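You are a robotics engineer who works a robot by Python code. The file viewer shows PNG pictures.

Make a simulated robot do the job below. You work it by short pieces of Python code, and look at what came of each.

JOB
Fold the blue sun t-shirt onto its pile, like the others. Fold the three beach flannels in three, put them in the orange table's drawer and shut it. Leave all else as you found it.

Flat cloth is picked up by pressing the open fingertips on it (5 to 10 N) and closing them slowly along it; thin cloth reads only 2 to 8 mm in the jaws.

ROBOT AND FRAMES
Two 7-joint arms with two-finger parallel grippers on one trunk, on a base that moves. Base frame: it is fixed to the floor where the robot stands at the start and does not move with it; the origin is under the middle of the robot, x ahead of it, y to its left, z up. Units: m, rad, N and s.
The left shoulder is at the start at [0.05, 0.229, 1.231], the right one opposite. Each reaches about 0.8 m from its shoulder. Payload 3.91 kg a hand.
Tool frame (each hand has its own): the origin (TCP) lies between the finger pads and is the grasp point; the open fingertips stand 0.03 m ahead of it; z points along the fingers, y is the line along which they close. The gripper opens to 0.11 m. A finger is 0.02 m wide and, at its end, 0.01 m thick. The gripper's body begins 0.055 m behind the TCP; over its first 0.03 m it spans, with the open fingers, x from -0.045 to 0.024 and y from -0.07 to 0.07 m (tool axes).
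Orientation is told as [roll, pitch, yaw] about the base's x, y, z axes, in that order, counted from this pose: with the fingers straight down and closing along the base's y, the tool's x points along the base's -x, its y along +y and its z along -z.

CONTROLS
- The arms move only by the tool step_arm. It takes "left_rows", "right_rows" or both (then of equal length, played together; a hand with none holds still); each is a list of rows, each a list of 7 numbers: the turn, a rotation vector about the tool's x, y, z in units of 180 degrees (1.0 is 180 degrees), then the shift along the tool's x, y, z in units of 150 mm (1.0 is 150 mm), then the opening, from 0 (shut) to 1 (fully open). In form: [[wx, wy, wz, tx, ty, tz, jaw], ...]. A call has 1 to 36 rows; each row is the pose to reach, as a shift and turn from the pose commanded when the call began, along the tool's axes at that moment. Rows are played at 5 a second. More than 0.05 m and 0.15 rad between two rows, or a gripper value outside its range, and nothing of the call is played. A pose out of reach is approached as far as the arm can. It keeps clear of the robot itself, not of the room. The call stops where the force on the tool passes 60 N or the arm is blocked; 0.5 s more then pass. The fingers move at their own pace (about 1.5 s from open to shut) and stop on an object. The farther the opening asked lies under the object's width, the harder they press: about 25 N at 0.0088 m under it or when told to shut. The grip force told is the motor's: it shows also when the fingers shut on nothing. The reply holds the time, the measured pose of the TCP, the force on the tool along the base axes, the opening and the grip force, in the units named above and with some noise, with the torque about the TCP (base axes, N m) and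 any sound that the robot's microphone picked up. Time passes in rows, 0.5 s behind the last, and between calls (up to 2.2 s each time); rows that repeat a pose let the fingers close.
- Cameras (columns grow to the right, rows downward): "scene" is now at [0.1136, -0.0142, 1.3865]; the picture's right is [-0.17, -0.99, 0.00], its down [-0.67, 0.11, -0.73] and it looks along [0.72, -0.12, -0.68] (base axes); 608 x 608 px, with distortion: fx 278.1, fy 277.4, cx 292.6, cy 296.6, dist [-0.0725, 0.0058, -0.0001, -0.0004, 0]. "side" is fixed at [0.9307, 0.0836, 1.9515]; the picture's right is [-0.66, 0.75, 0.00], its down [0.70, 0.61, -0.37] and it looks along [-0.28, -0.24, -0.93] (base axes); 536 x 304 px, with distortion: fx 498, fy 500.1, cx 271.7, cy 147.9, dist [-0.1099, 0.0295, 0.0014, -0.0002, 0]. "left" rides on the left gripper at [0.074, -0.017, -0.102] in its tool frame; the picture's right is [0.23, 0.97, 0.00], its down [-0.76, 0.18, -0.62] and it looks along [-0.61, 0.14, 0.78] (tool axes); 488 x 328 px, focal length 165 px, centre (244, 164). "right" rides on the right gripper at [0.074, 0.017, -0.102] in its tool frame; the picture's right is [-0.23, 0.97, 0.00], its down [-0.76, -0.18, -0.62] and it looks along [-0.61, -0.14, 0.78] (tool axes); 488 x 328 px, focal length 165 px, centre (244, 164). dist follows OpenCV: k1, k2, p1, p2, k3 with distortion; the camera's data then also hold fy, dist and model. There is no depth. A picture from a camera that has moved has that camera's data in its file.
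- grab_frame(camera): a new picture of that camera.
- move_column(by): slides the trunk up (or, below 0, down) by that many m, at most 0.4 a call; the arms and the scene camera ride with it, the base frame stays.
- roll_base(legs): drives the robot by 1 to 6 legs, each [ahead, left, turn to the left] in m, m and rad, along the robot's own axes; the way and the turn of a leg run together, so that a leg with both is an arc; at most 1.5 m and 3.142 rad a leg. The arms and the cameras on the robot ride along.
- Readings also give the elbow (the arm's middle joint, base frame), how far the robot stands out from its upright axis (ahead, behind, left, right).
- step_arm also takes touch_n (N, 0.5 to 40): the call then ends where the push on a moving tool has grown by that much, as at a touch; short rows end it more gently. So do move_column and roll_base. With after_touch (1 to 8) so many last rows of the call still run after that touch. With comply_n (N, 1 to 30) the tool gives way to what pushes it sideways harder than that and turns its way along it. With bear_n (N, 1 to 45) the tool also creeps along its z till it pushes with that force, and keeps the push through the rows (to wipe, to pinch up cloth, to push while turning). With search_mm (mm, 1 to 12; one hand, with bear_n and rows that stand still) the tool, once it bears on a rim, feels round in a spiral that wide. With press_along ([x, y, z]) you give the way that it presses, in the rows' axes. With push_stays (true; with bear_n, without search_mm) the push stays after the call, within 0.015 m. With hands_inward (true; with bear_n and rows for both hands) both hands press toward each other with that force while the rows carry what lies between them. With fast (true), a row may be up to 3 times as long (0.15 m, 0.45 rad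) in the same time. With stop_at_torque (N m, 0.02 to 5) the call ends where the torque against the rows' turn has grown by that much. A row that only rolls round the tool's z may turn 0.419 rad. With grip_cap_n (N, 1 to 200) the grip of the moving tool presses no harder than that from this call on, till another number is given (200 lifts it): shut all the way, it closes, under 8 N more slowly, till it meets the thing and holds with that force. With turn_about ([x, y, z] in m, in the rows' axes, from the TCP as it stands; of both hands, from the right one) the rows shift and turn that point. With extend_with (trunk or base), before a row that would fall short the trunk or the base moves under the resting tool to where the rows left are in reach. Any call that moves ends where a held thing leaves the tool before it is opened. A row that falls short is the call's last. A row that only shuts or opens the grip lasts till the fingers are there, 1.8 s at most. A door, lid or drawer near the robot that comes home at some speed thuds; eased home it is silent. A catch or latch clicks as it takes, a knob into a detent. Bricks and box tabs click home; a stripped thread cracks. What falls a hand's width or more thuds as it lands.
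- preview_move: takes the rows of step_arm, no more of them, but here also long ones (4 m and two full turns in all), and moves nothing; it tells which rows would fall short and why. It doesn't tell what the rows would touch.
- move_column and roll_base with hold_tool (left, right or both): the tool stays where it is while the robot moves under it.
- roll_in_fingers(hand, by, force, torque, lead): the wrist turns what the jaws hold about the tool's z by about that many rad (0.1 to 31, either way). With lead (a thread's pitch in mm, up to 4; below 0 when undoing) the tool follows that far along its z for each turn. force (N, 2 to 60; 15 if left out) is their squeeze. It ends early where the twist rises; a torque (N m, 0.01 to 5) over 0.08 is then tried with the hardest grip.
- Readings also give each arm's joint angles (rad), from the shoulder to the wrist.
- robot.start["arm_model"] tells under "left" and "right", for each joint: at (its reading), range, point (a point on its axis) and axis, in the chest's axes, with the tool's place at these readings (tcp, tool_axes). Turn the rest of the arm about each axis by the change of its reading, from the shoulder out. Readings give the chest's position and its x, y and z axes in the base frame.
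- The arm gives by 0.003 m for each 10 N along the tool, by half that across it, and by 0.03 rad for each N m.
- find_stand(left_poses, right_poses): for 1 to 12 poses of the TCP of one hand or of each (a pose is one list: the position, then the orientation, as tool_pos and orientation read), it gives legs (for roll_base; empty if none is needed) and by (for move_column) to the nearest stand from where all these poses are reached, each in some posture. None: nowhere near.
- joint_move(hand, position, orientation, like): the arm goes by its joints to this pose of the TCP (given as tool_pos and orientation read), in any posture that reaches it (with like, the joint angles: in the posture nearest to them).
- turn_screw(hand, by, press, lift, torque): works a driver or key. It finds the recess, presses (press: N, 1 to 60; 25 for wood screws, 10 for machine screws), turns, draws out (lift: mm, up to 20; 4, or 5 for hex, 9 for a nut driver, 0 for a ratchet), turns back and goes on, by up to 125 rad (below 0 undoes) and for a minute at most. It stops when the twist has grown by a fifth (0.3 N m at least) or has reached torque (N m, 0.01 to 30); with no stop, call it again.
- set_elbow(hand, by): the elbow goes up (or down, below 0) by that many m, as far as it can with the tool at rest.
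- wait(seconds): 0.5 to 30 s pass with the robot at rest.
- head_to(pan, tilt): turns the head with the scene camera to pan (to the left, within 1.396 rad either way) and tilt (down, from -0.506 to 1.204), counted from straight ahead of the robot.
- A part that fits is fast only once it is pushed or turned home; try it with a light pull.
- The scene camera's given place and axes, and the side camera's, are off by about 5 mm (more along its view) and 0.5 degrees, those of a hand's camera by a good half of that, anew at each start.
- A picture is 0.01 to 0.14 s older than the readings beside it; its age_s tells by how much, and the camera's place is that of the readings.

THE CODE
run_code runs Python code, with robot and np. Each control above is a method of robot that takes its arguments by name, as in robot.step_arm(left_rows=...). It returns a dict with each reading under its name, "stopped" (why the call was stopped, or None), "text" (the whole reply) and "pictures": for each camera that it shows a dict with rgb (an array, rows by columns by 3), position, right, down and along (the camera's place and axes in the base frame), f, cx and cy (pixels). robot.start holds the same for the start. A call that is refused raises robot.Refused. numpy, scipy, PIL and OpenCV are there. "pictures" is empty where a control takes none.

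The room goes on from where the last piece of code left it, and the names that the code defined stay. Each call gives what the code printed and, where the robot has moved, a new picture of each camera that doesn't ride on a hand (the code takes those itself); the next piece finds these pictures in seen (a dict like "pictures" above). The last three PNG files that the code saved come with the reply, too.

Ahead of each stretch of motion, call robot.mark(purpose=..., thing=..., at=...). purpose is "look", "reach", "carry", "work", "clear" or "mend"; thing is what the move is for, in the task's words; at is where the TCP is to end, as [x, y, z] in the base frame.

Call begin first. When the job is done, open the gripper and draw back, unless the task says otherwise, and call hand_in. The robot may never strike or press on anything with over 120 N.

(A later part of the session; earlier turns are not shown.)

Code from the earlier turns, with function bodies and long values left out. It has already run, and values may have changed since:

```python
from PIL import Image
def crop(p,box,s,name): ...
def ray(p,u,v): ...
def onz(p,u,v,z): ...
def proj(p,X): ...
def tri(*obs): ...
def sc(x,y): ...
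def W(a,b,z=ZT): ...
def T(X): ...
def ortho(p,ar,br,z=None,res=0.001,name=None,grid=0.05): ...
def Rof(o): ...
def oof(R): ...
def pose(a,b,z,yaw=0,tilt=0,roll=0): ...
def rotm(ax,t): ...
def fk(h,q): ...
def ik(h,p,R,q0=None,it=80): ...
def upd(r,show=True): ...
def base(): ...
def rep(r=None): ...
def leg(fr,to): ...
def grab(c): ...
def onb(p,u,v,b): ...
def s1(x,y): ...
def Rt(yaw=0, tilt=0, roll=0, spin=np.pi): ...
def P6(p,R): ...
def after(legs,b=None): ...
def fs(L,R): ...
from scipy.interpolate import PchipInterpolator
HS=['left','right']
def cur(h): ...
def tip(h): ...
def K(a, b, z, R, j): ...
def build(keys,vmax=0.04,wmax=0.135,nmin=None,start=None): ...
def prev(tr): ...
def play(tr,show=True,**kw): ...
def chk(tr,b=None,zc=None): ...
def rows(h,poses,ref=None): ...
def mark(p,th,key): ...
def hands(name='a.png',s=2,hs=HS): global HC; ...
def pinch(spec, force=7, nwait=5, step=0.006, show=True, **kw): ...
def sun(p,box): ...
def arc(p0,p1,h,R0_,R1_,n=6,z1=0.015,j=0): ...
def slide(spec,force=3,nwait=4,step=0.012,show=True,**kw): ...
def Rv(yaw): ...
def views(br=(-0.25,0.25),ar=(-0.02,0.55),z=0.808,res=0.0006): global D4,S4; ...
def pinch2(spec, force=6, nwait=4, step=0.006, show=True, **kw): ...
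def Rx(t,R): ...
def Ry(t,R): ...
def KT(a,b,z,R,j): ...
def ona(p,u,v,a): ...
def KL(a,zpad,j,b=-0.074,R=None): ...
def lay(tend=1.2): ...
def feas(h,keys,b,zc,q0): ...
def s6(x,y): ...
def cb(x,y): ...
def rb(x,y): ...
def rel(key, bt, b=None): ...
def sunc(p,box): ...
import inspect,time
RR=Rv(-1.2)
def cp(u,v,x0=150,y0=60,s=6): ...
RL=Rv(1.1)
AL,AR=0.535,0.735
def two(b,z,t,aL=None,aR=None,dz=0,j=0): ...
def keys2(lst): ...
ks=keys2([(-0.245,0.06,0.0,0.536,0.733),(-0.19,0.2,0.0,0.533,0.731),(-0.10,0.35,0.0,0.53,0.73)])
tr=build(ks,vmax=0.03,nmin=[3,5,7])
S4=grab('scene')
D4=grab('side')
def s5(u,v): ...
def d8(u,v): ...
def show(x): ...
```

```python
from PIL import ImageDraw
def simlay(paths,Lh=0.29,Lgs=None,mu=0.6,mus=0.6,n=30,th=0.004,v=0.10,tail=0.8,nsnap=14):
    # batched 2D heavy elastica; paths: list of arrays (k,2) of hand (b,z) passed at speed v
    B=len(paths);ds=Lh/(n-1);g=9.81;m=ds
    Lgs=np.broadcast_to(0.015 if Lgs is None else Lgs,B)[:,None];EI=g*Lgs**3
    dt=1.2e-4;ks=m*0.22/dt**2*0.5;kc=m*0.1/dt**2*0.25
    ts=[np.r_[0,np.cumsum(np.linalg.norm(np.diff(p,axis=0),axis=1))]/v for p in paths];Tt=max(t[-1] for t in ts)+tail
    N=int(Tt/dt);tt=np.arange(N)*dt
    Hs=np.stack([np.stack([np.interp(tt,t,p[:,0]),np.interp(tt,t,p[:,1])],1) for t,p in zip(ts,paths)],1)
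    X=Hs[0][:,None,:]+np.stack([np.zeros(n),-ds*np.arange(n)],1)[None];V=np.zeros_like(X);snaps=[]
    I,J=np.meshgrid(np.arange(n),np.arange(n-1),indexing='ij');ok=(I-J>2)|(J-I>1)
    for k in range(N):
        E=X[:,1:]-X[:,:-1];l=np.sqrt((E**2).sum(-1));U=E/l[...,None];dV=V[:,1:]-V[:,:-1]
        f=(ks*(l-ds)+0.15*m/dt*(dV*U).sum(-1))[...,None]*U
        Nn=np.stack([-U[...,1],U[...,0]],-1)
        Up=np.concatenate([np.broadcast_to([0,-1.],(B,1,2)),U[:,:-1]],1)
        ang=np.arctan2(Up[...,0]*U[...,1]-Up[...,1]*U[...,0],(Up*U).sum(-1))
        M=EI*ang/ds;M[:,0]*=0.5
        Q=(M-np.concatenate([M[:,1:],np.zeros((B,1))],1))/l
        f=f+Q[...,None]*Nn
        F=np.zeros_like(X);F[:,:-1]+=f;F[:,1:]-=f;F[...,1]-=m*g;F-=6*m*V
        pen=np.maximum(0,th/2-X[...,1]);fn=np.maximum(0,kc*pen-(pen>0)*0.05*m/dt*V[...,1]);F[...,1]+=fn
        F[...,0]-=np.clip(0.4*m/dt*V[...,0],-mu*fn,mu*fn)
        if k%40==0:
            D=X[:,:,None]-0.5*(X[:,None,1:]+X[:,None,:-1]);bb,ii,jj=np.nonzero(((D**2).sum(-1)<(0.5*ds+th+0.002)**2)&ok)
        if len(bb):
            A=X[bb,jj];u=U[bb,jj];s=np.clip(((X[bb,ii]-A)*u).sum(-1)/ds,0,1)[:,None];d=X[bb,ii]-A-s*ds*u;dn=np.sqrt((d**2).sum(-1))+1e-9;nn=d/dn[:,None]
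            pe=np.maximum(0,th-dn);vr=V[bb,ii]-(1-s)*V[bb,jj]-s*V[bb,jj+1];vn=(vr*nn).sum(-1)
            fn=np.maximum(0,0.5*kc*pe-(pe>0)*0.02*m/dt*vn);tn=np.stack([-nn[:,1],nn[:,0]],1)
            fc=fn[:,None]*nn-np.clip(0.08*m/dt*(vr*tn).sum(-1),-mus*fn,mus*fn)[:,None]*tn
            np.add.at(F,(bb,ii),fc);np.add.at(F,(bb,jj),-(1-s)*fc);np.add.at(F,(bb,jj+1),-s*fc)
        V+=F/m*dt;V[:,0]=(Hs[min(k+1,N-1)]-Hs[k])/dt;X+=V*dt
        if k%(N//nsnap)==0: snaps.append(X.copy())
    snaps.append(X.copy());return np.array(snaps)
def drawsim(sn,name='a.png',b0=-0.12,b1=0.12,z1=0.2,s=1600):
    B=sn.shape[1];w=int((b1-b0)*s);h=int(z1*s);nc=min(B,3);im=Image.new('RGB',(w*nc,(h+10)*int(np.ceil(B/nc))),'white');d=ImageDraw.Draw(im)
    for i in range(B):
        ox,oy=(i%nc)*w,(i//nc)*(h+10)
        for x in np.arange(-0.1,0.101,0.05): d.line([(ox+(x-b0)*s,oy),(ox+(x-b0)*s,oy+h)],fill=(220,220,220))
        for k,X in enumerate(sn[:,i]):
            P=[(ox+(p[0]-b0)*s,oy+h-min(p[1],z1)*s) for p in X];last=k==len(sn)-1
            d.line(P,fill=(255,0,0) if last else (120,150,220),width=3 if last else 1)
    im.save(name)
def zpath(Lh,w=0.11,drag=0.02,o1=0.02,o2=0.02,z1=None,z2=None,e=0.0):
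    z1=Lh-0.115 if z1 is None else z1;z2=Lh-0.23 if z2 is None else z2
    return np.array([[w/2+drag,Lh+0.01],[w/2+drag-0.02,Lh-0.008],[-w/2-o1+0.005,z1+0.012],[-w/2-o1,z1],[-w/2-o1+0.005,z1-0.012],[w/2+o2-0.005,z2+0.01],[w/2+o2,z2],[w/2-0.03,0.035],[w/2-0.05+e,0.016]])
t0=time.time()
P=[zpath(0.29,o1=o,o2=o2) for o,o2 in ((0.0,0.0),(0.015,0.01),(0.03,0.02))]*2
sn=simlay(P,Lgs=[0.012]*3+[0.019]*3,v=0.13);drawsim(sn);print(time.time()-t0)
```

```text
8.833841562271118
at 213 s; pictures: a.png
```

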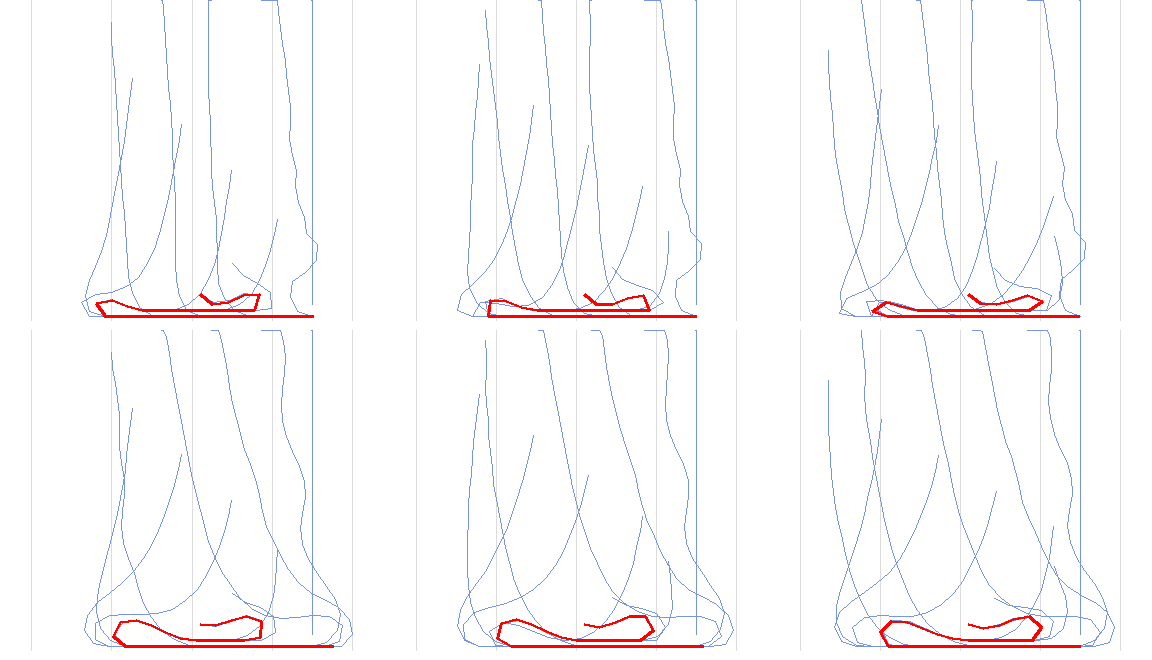

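```python
def zkeys(x,Lh=0.29):
    # x: o1,z1,o2,z2 ; b from the package's middle, z above the table
    o1,z1,o2,z2=x
    return np.array([[0.072,Lh+0.015],[0.06,Lh-0.004],[0.02,Lh-0.028],[-o1,z1],[o2,z2],[0.035,0.038],[0.002,0.018]])
def smooth(Kk,n=80):
    t=np.r_[0,np.cumsum(np.linalg.norm(np.diff(Kk,axis=0),axis=1))];return PchipInterpolator(t,Kk,axis=0)(np.linspace(0,t[-1],n))
def meas(X):
    n=len(X);a1=X[n//2:,0].min();a2=X[:n//2,0].max();return X[-1,0],a1,a2
import itertools
C=[(o1,z1,o2,z2) for (o1,z1) in ((0.05,0.185),(0.05,0.2),(0.07,0.185)) for (o2,z2) in ((0.075,0.065),(0.09,0.065),(0.09,0.08),(0.105,0.075))]
P=[smooth(zkeys(c)) for c in C]*2
t0=time.time();sn=simlay(P,Lgs=[0.012]*len(C)+[0.019]*len(C),v=0.12,mu=0.7);print(time.time()-t0)
for i,c in enumerate(C): print(c,np.round(meas(sn[-1,i]),3),np.round(meas(sn[-1,i+len(C)]),3))
drawsim(sn[:,[1,2,3,13,14,15,5,6,7,17,18,19]])
```

```text
18.6934757232666
(0.05, 0.185, 0.075, 0.065) [ 0.077 -0.045  0.054] [ 0.072 -0.045  0.055]
(0.05, 0.185, 0.09, 0.065) [ 0.077 -0.043  0.058] [ 0.072 -0.038  0.058]
(0.05, 0.185, 0.09, 0.08) [ 0.077 -0.033  0.067] [ 0.072 -0.033  0.066]
(0.05, 0.185, 0.105, 0.075) [ 0.078 -0.032  0.068] [ 0.072 -0.028  0.068]
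(0.05, 0.2, 0.075, 0.065) [ 0.073 -0.047  0.058] [ 0.071 -0.045  0.056]
(0.05, 0.2, 0.09, 0.065) [ 0.074 -0.044  0.058] [ 0.072 -0.037  0.061]
(0.05, 0.2, 0.09, 0.08) [ 0.074 -0.036  0.068] [ 0.071 -0.03   0.067]
(0.05, 0.2, 0.105, 0.075) [ 0.074 -0.033  0.068] [ 0.071 -0.028  0.07 ]
(0.07, 0.185, 0.075, 0.065) [ 0.073 -0.047  0.052] [ 0.071 -0.046  0.055]
(0.07, 0.185, 0.09, 0.065) [ 0.073 -0.046  0.058] [ 0.071 -0.039  0.057]
(0.07, 0.185, 0.09, 0.08) [ 0.073 -0.037  0.066] [ 0.071 -0.034  0.066]
(0.07, 0.185, 0.105, 0.075) [ 0.073 -0.035  0.068] [ 0.071 -0.029  0.067]
at 213 s; pictures: a.png
```

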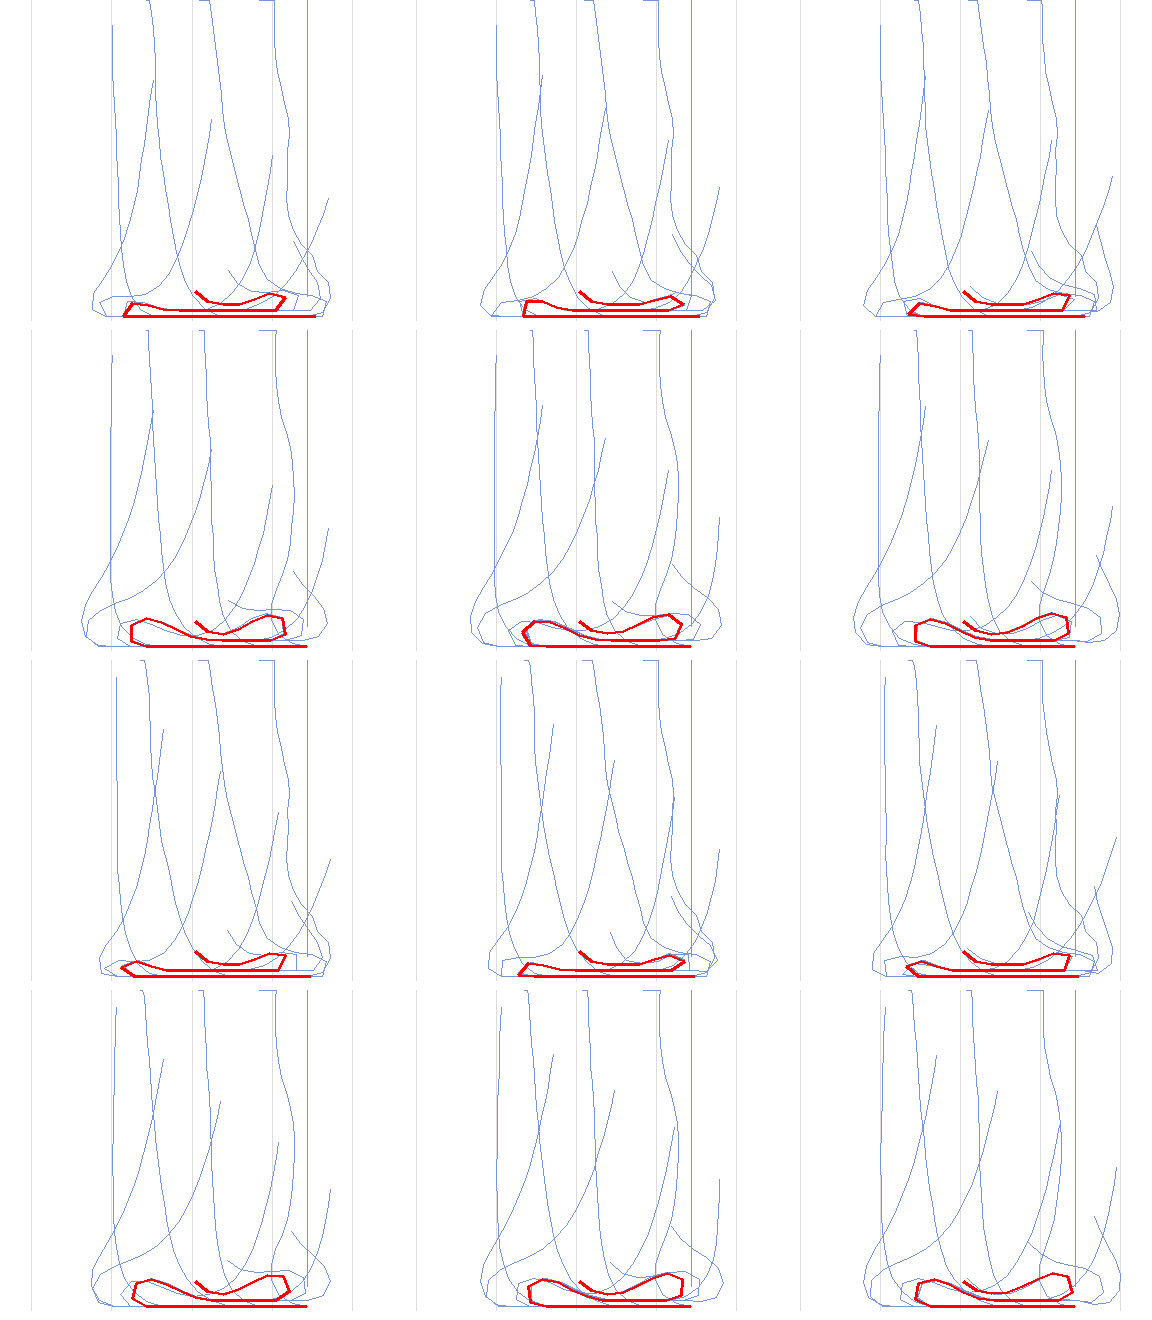

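```python
S4=grab('scene');hands('a.png',3)
crop(S4,(120,80,360,320),5,'b.png')
a=np.asarray(HC['left']['rgb'])[50:130,200:290];b=np.asarray(HC['right']['rgb'])[40:120,190:280]
Image.fromarray(np.hstack([a,b]).astype(np.uint8)).resize((180*7,80*7),Image.BICUBIC).save('a.png')
```

```text
at 213 s; pictures: b.png, a.png
```

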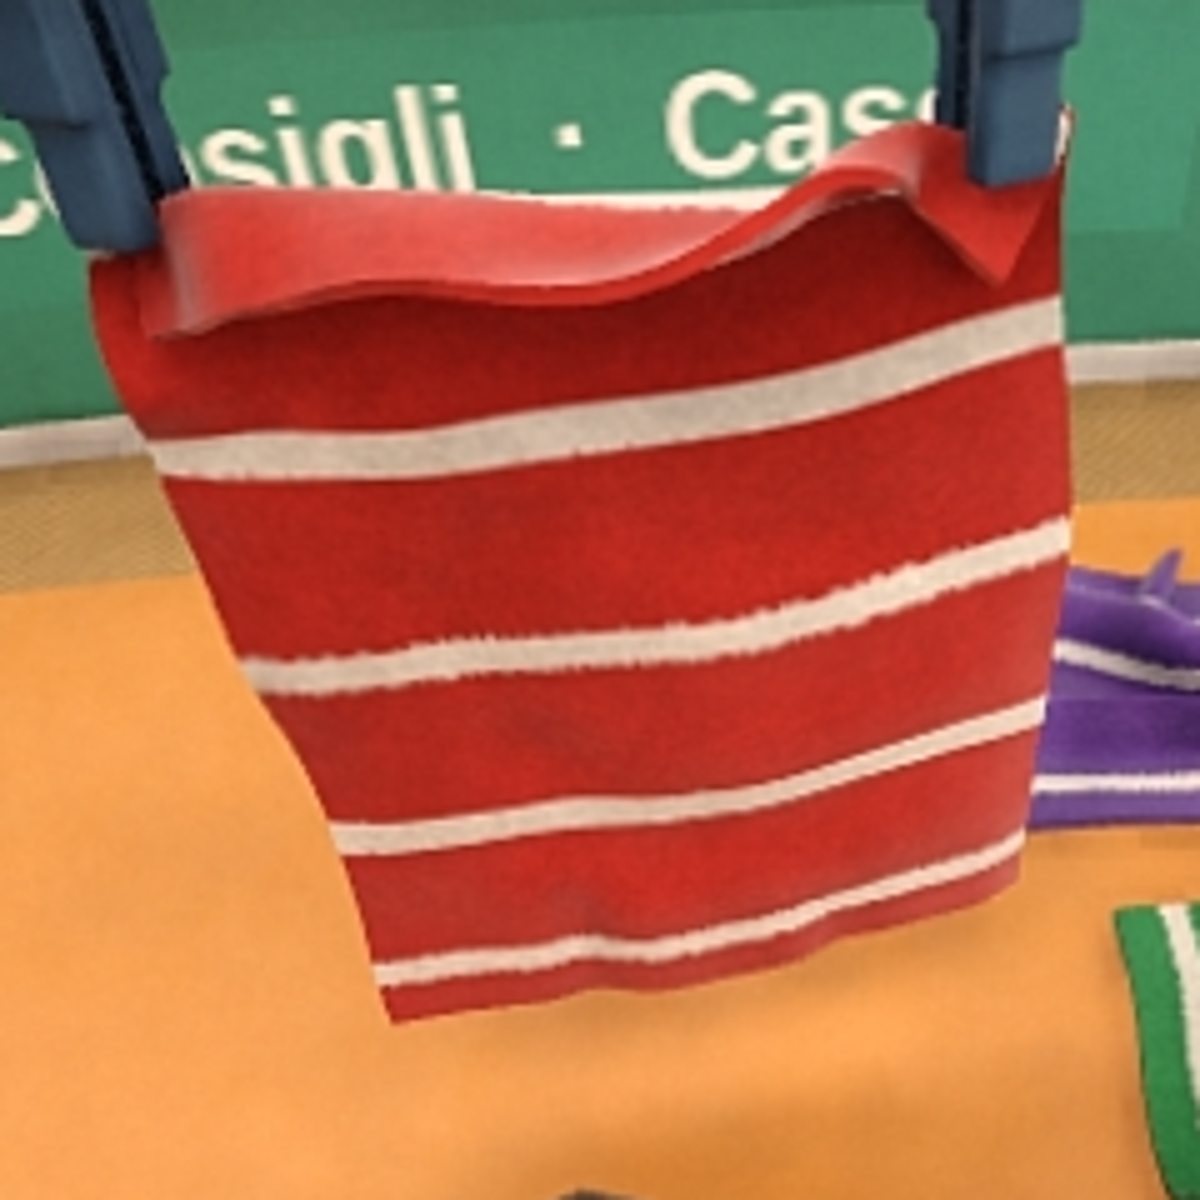

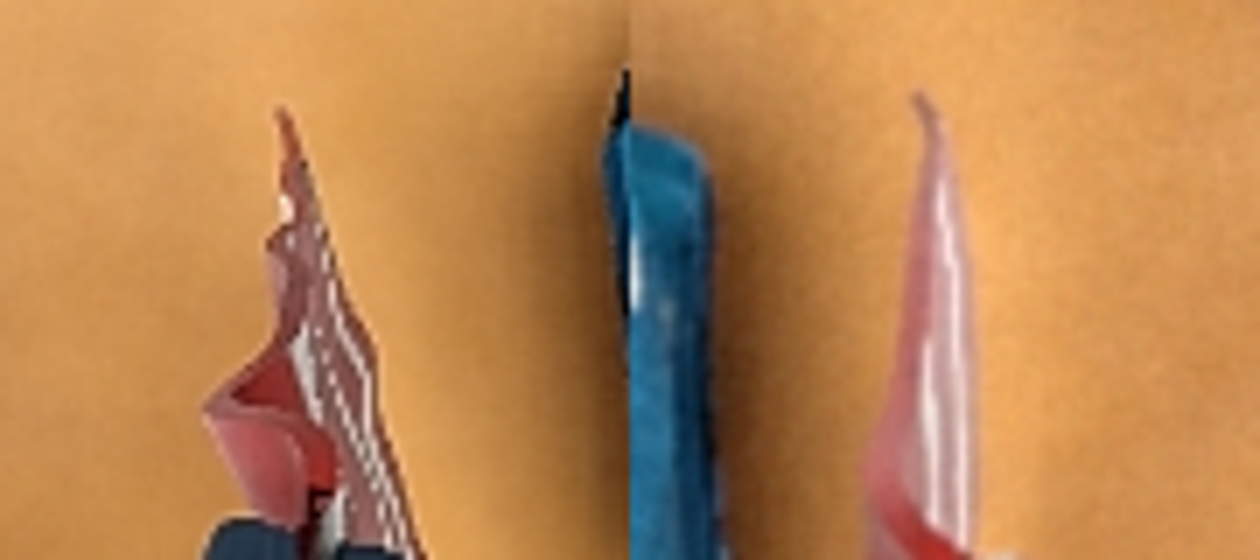

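```python
def pair(b,z,sk=0,dz=0,t=0,j=0):
    # sk: right hand's b minus left hand's; dz: left higher than right
    return (KT(AL,b-sk/2,z+ZO['left']+dz/2,Rx(t,RL),j),KT(AR,b+sk/2,z+ZO['right']-dz/2,Rx(t,RR),j))
def kp(lst):
    ks=[pair(*x) for x in lst];return {'left':[k[0] for k in ks],'right':[k[1] for k in ks]}
ZO={'left':-0.001,'right':-0.005};AL,AR=0.53,0.73
b0=-0.125;Lh=0.290
h0=b0-0.012   # the sheet hangs 12 mm beyond the hands on average
ks=kp([(h0,Lh+0.018,-0.028,0.008),(h0-0.008,Lh-0.006,-0.028,0.008),(h0-0.048,Lh-0.03,-0.018,0.008),(b0-0.124,Lh-0.095,0,0.008),(b0+0.016,0.078,0,0.006)])
tr=build(ks,vmax=0.024,nmin=[4,2,2,4,8]);chk(tr)
mark('work','red beach flannel',ks['left'][-1])
r=play(tr)
hands('a.png',3)
S4=grab('scene');crop(S4,(170,220,370,370),6,'b.png')
D4=grab('side');crop(D4,(0,214,140,304),8,'c.png')
```

```text
left err 0.0 at 21 wrist dist 0.294 0.472 
  qmin [ 1.74  0.48 -1.94  1.51 -1.47  1.27  2.15] qmax [ 2.13  0.67 -1.67  2.27 -1.08  1.76  2.64]
right err 0.0 at 21 wrist dist 0.301 0.467 
  qmin [ 1.67  0.45 -1.88  1.53 -1.52  1.3   2.33] qmax [ 2.07  0.6  -1.59  2.24 -1.12  1.78  2.8 ]
t 218.1 stopped None base [ 0.639 -0.56   1.568] chest z 1.151
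  left [ 0.5307 -0.1086  0.9132] F [1.8, 0.1, 0.0] w 0.0037 g 25.2 q [ 1.74  0.54 -1.94  1.76 -1.48  1.27  2.28]
  right [ 0.7303 -0.1086  0.9037] F [-2.1, 0.0, 0.0] w 0.0044 g 24.7 q [ 1.67  0.47 -1.87  1.71 -1.52  1.3   2.41]
  > left joints allow a turn about the tool's z of: [5.236, -0.698] | right joints allow a turn about the tool's z of: [0.524, -5.411]
at 218 s; pictures: scene, side, a.png, b.png, c.png
```

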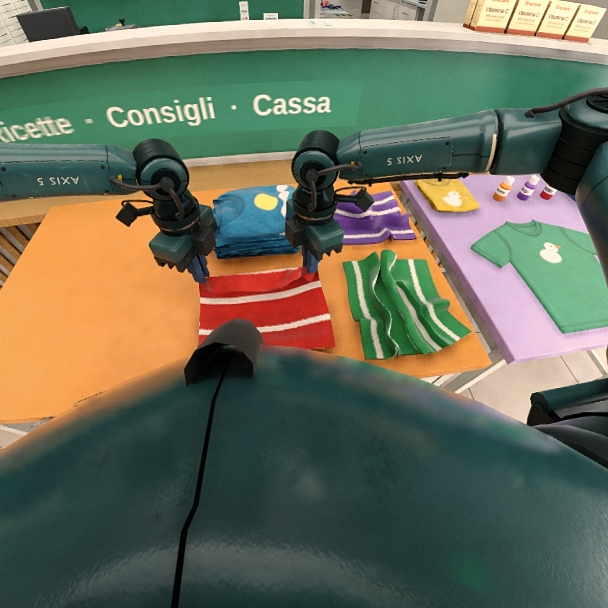

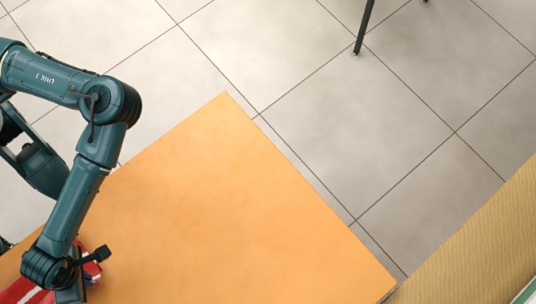

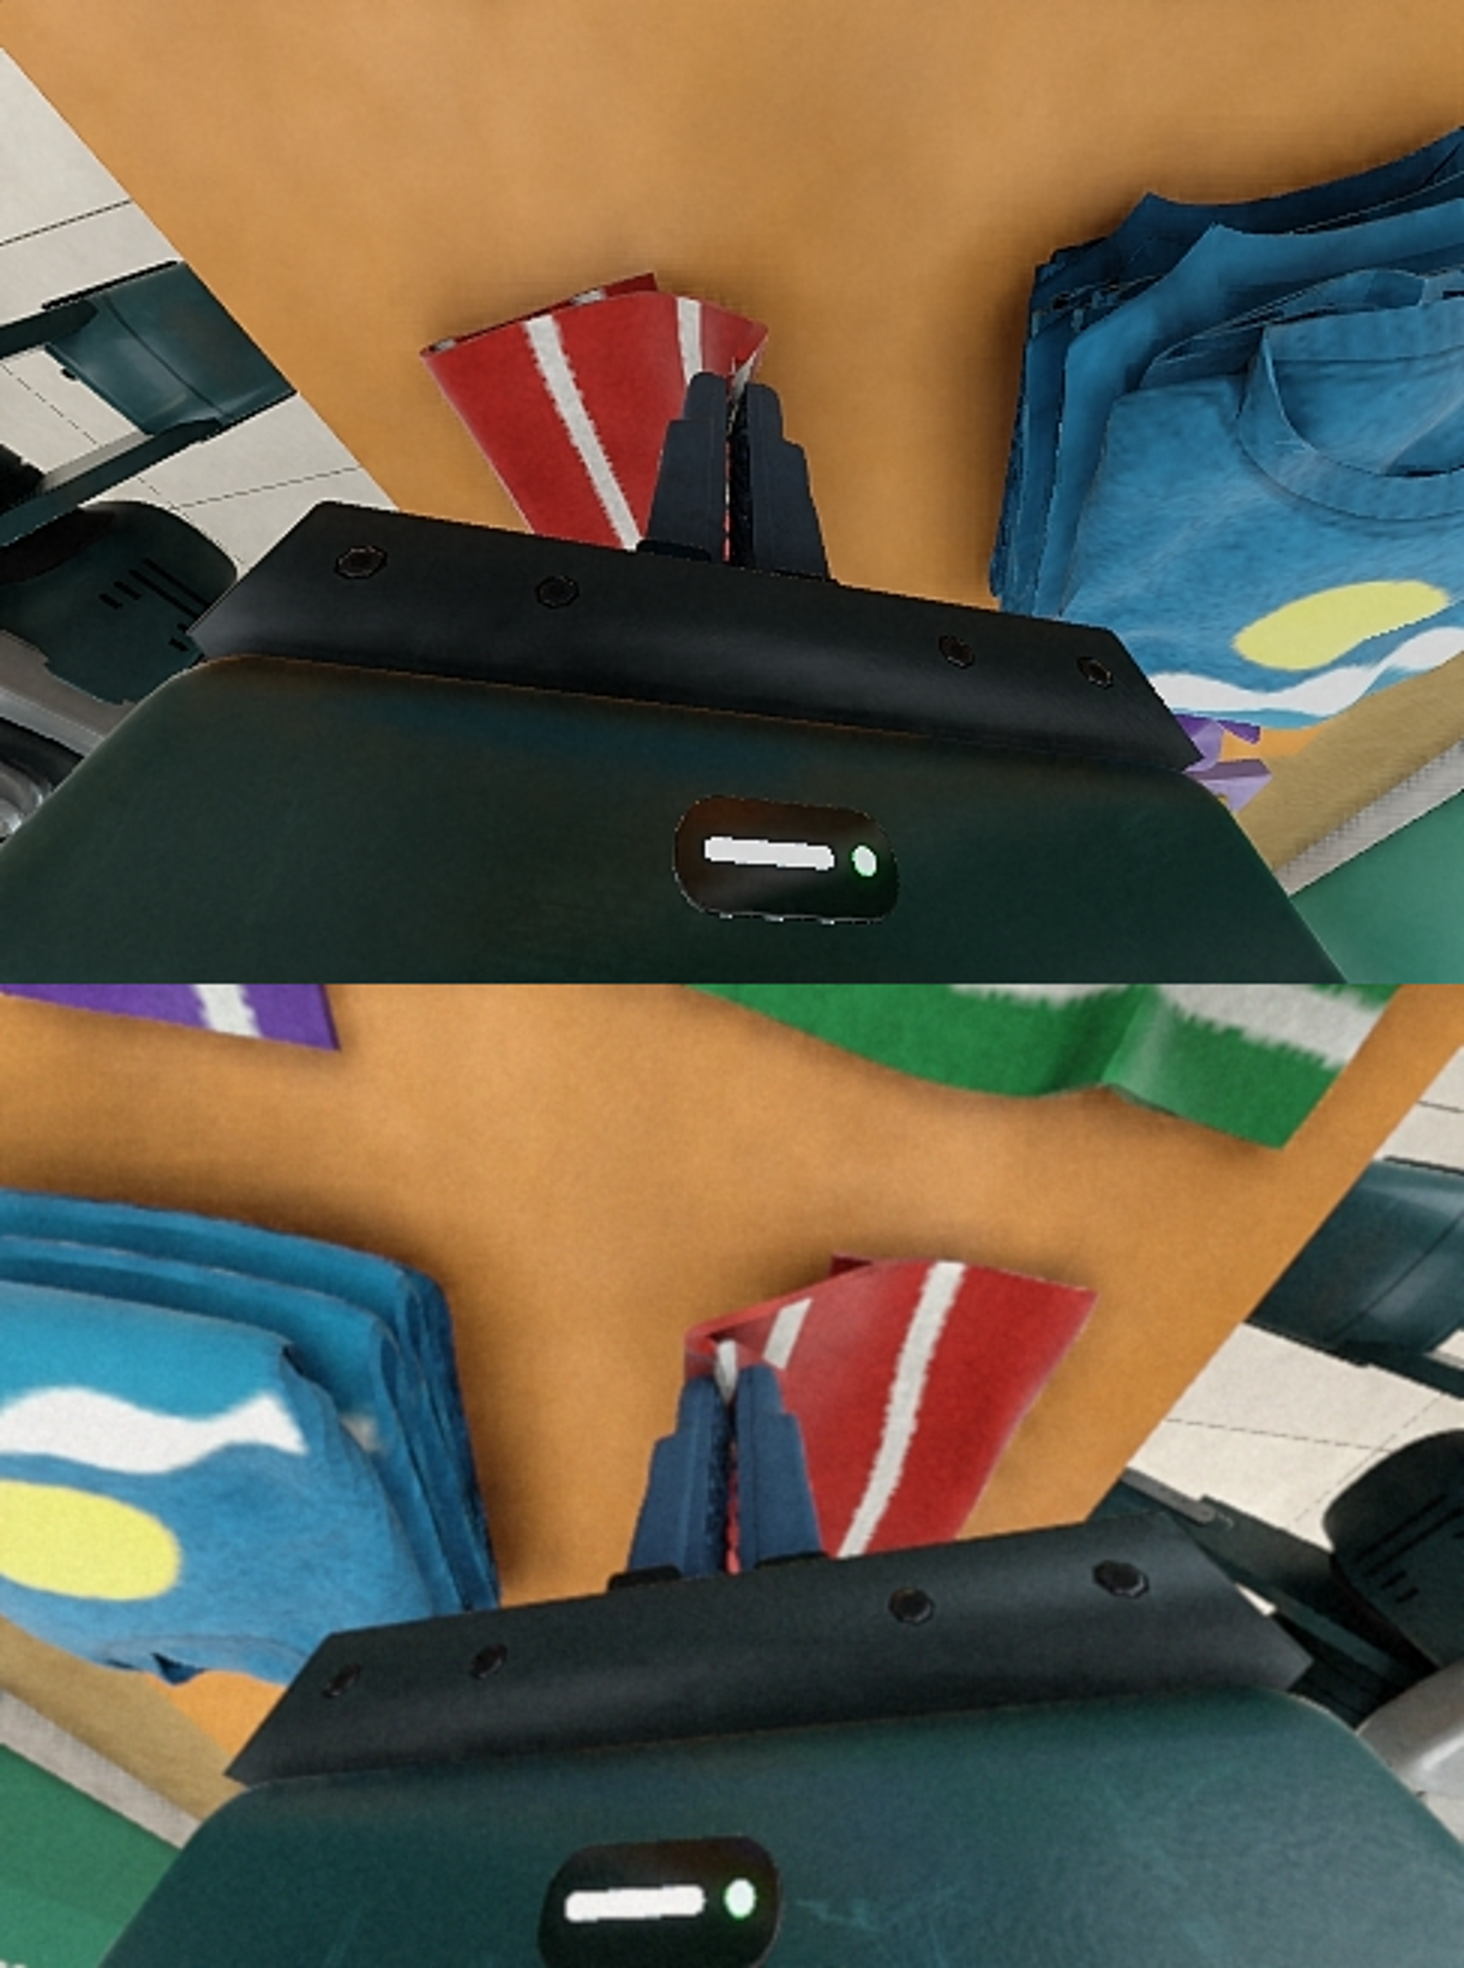

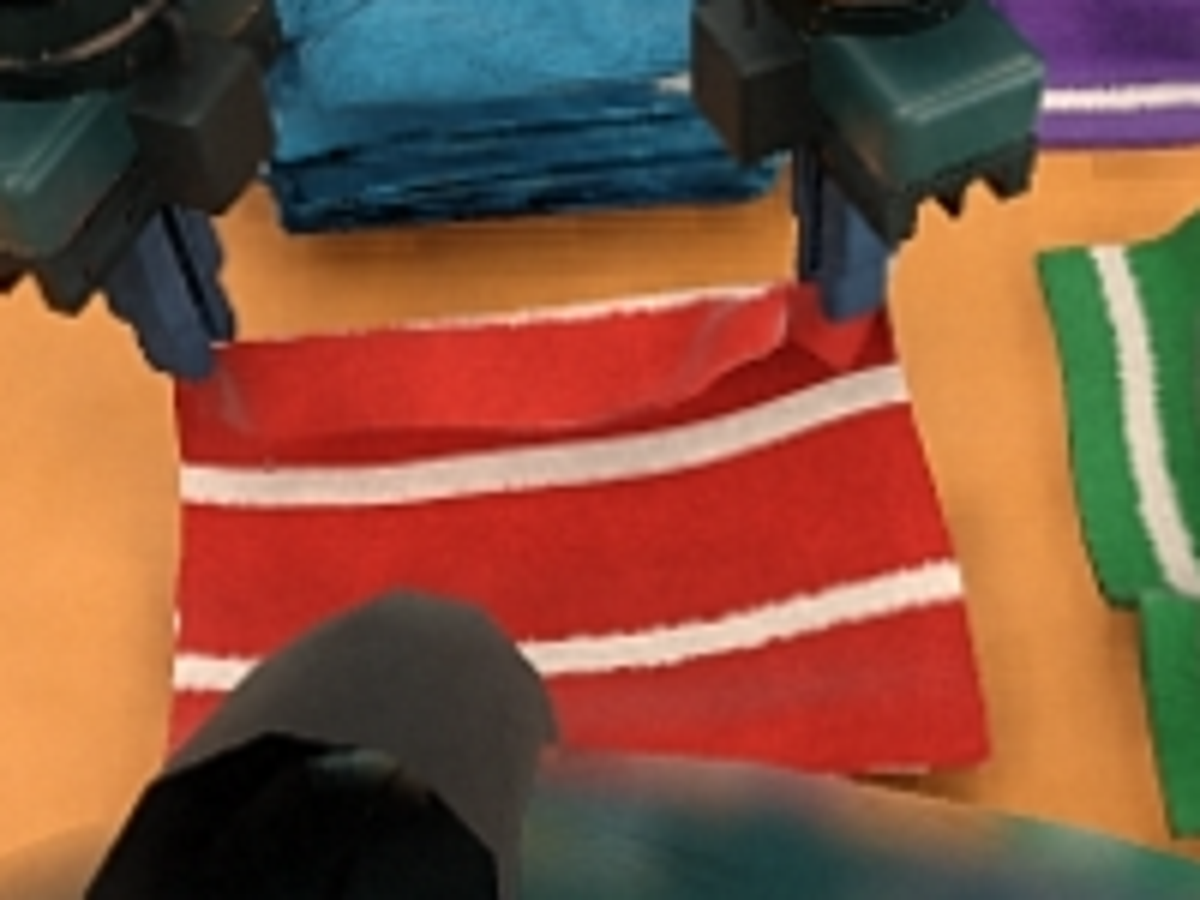

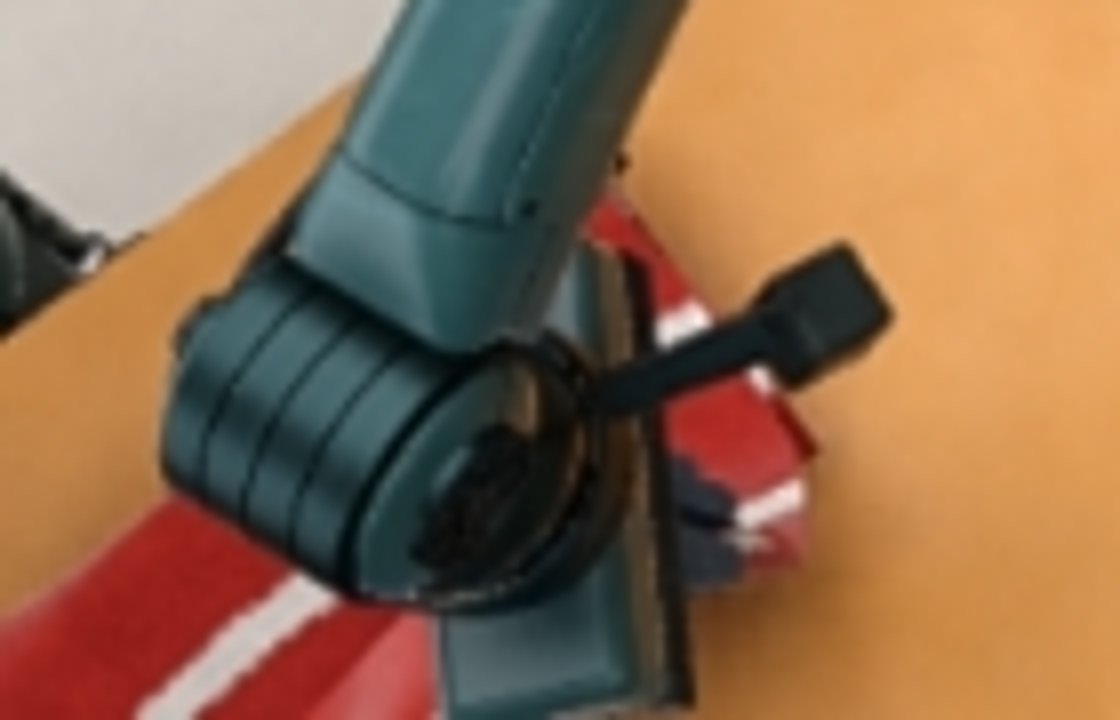

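```python
for nm,h,u,v,z in [('free L','left',653,274,0.806),('apex L','left',420,352,0.810),('s5 L','left',590,291,0.806),('s4 L','left',443,343,0.806),('s3 L','left',538,316,0.811),('free R','right',832,272,0.802),('apex R','right',1098,309,0.806),('s3 R','right',950,278,0.81)]:
    print(nm,T(onz(HC[h],u/3,v/3,z)).round(4))
print(tip('left'),tip('right'))
```

```text
free L [ 0.5039 -0.1333  0.806 ]
apex L [ 0.5084 -0.2404  0.81  ]
s5 L [ 0.5038 -0.1603  0.806 ]
s4 L [ 0.5083 -0.2312  0.806 ]
s3 L [ 0.5066 -0.1834  0.811 ]
free R [ 0.7586 -0.1437  0.802 ]
apex R [ 0.7612 -0.2511  0.806 ]
s3 R [ 0.7648 -0.1862  0.81  ]
[ 0.53064116 -0.10845605  0.88320061] [ 0.73023115 -0.10873685  0.87370019]
at 218 s; pictures: none, as the robot has not moved
```

```python
bf=-0.135
ks=kp([(bf-0.018,0.054,-0.003,0.004,-0.2),(bf-0.05,0.033,-0.004,0.002,-0.3),(bf-0.056,0.019,-0.004,0,-0.2)])
tr=build(ks,vmax=0.02,nmin=[3,3,2]);chk(tr)
mark('work','red beach flannel',ks['left'][-1])
r=play(tr)
hands('a.png',3)
a=np.asarray(HC['left']['rgb'])[70:190,140:340];b=np.asarray(HC['right']['rgb'])[70:190,150:350]
Image.fromarray(np.vstack([a,b]).astype(np.uint8)).resize((200*5,240*5),Image.BICUBIC).save('a.png')
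S4=grab('scene');crop(S4,(170,220,370,370),6,'b.png')
D4=grab('side');crop(D4,(0,214,140,304),8,'c.png')
```

```text
left err 0.0002 at 4 wrist dist 0.399 0.426 
  qmin [ 1.61  0.52 -2.    1.73 -1.44  1.23  2.24] qmax [ 1.72  0.54 -1.94  1.85 -1.31  1.32  2.34]
right err 0.0002 at 4 wrist dist 0.404 0.431 
  qmin [ 1.55  0.47 -1.93  1.71 -1.48  1.27  2.38] qmax [ 1.65  0.49 -1.88  1.83 -1.35  1.35  2.49]
t 220.5 stopped None base [ 0.639 -0.56   1.568] chest z 1.1524
  left [ 0.5299 -0.1833  0.8524] F [1.4, 0.3, 0.1] w 0.0037 g 24.8 q [ 1.62  0.54 -2.01  1.85 -1.43  1.22  2.34]
  right [ 0.7296 -0.1865  0.8467] F [-1.5, 0.4, -0.1] w 0.0044 g 25.0 q [ 1.56  0.48 -1.94  1.82 -1.48  1.26  2.49]
  > left joints allow a turn about the tool's z of: [5.236, -0.698] | right joints allow a turn about the tool's z of: [0.524, -5.411]
at 221 s; pictures: scene, side, a.png, b.png, c.png
```

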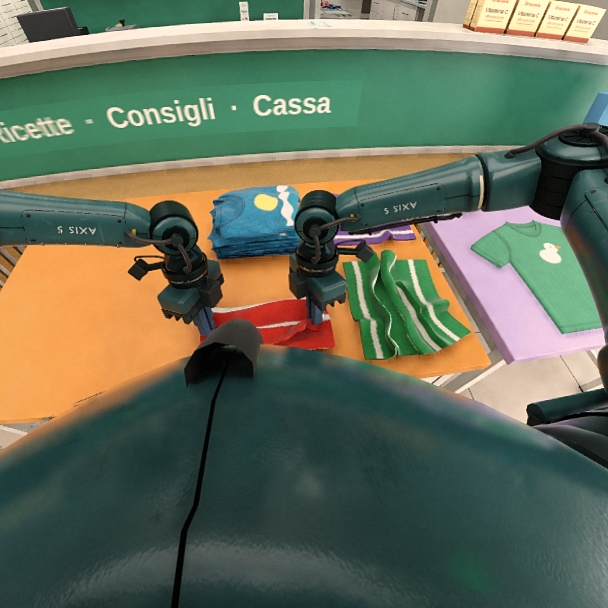

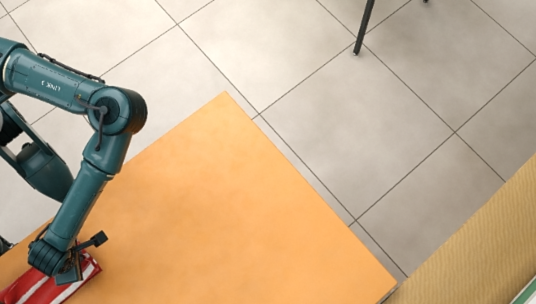

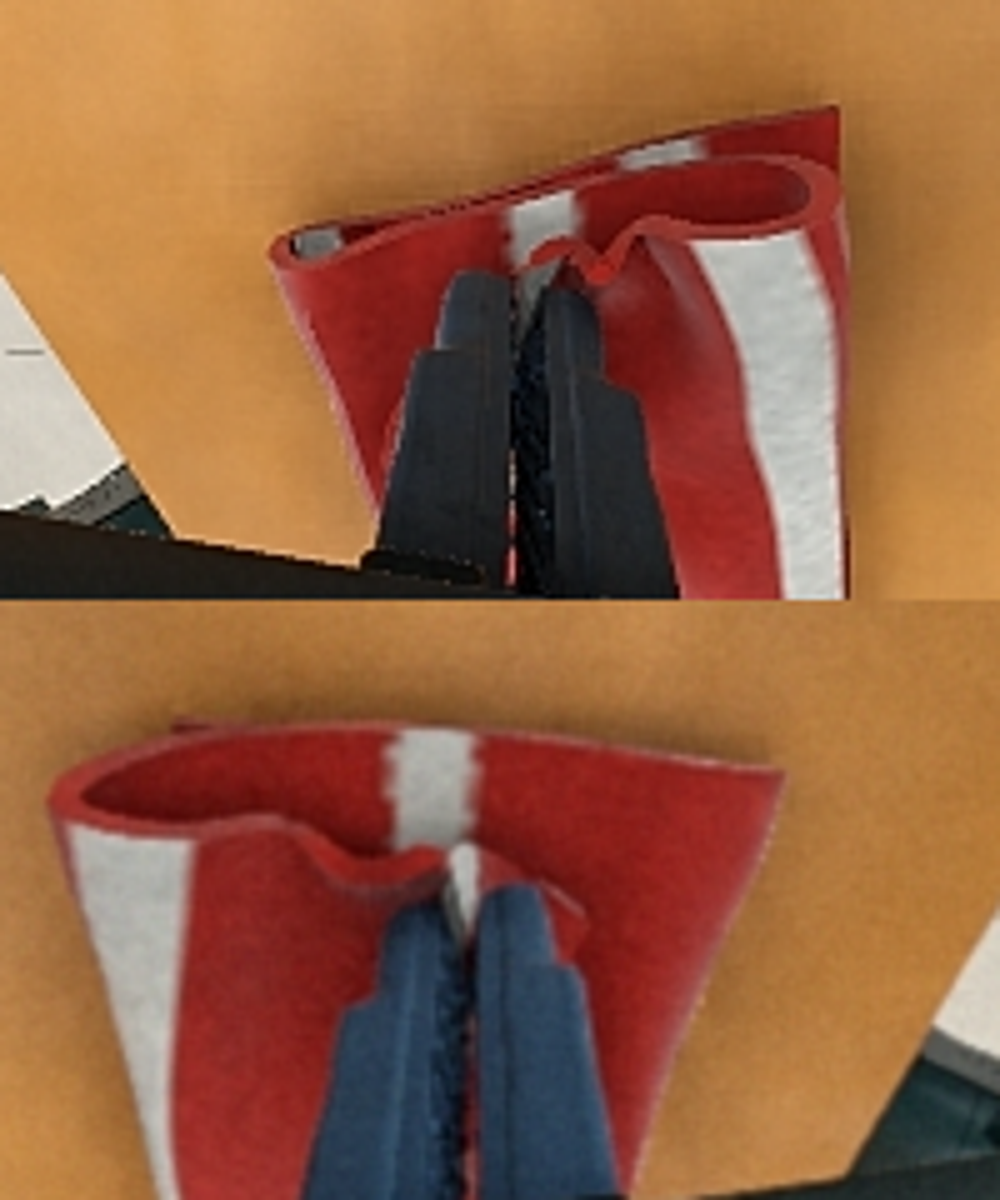

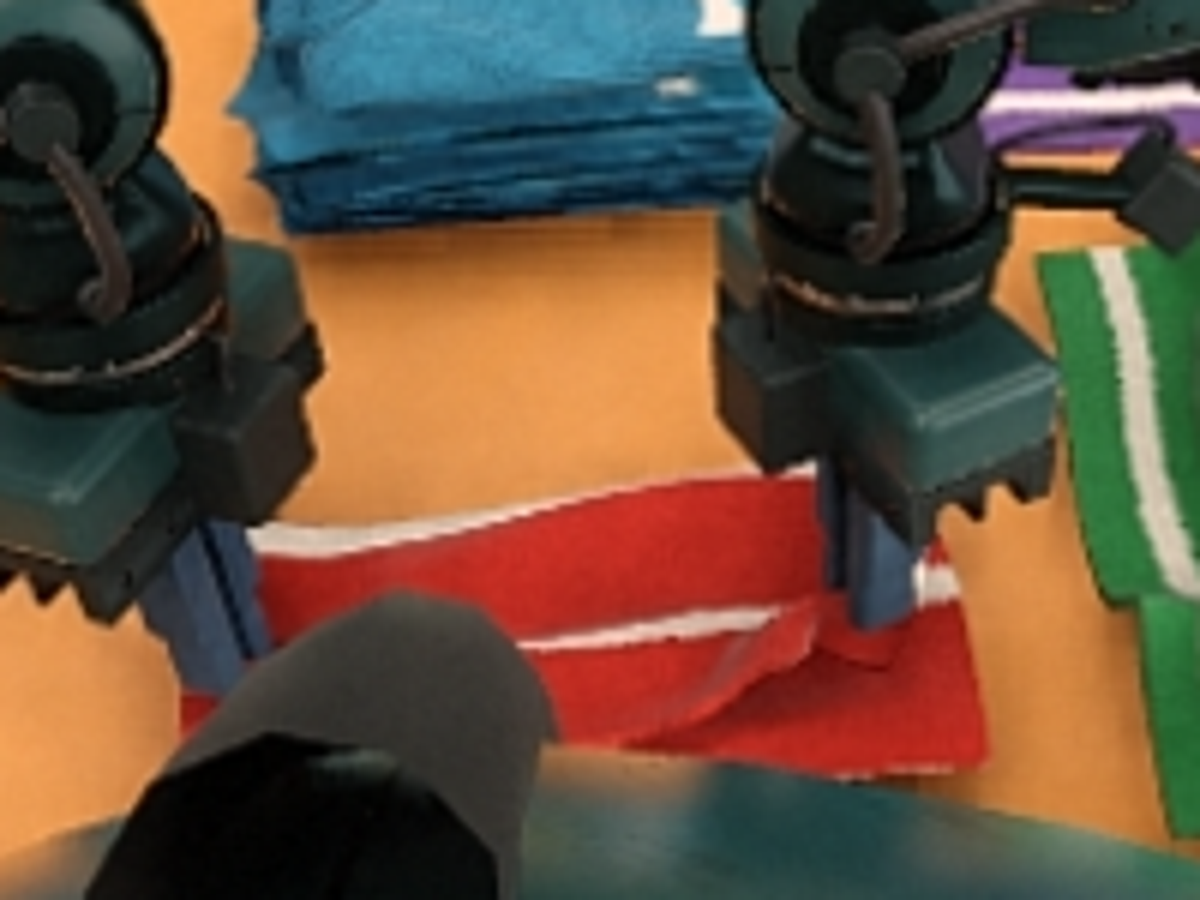

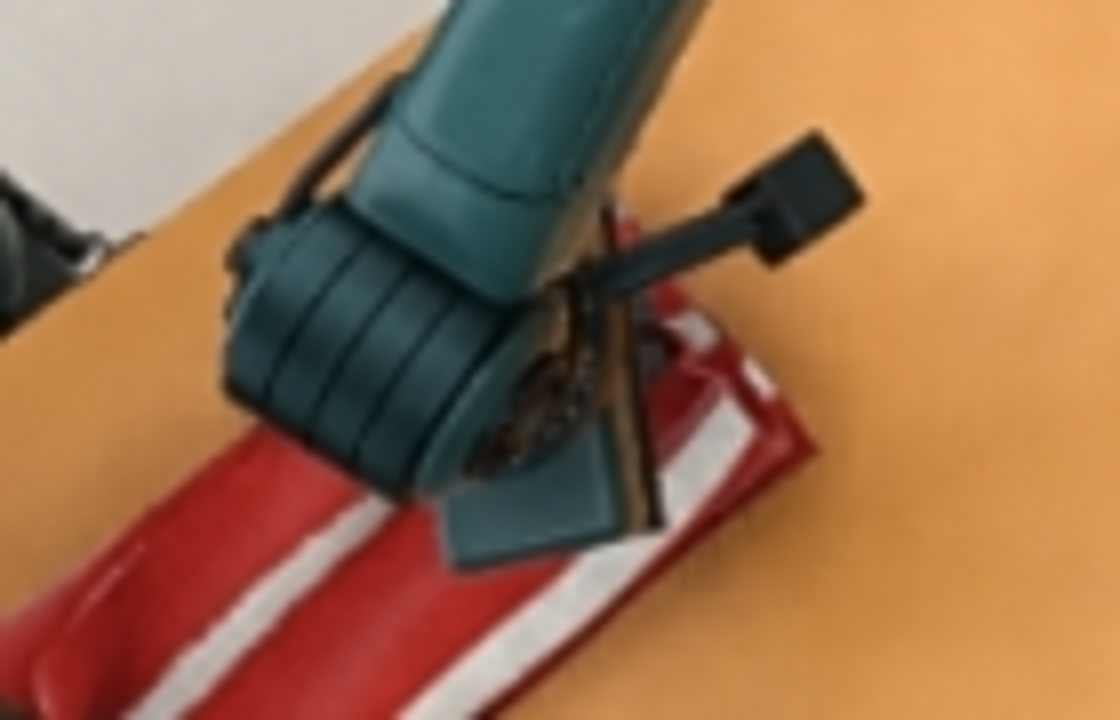

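```python
ks=kp([(-0.200,0.025,-0.020,0.002,-0.25,0),(-0.202,0.028,-0.020,0.002,-0.25,0.012),(-0.212,0.036,-0.02,0,-0.2,0.036),(-0.205,0.10,-0.01,0,0,0.044)])
tr=build(ks,vmax=0.025,nmin=[2,2,3,3]);chk(tr)
mark('clear','red beach flannel',ks['left'][-1])
r=play(tr)
def ends(name='a.png',box=(40,190,130,360),s=4):
    global HC
    HC={h:grab(h) for h in HS}
    im=np.vstack([np.asarray(HC[h]['rgb'])[box[0]:box[1],box[2]:box[3]] for h in HS]).astype(np.uint8)
    Image.fromarray(im).resize((im.shape[1]*s,im.shape[0]*s),Image.BICUBIC).save(name)
ends()
S4=grab('scene');crop(S4,(170,220,370,370),6,'b.png')
D4=grab('side');crop(D4,(0,214,140,304),8,'c.png')
```

```text
left err 0.0002 at 5 wrist dist 0.333 0.407 
  qmin [ 1.62  0.53 -2.    1.81 -1.51  1.22  2.3 ] qmax [ 1.83  0.61 -1.96  2.12 -1.37  1.26  2.56]
right err 0.0002 at 5 wrist dist 0.333 0.399 
  qmin [ 1.56  0.5  -1.94  1.85 -1.55  1.26  2.49] qmax [ 1.75  0.56 -1.88  2.12 -1.43  1.31  2.73]
t 223.2 stopped None base [ 0.639 -0.56   1.568] chest z 1.1498
  left [ 0.5294 -0.1999  0.933 ] F [-0.3, 0.3, -0.1] w 0.0445 g 0.0 q [ 1.83  0.62 -1.95  2.12 -1.51  1.28  2.55]
  right [ 0.7308 -0.2102  0.9294] F [0.0, 0.2, -0.1] w 0.0445 g 0.0 q [ 1.77  0.56 -1.89  2.12 -1.54  1.3   2.73]
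  > left joints allow a turn about the tool's z of: [5.411, -0.698] | right joints allow a turn about the tool's z of: [0.175, -5.585]
at 223 s; pictures: scene, side, a.png, b.png, c.png
```

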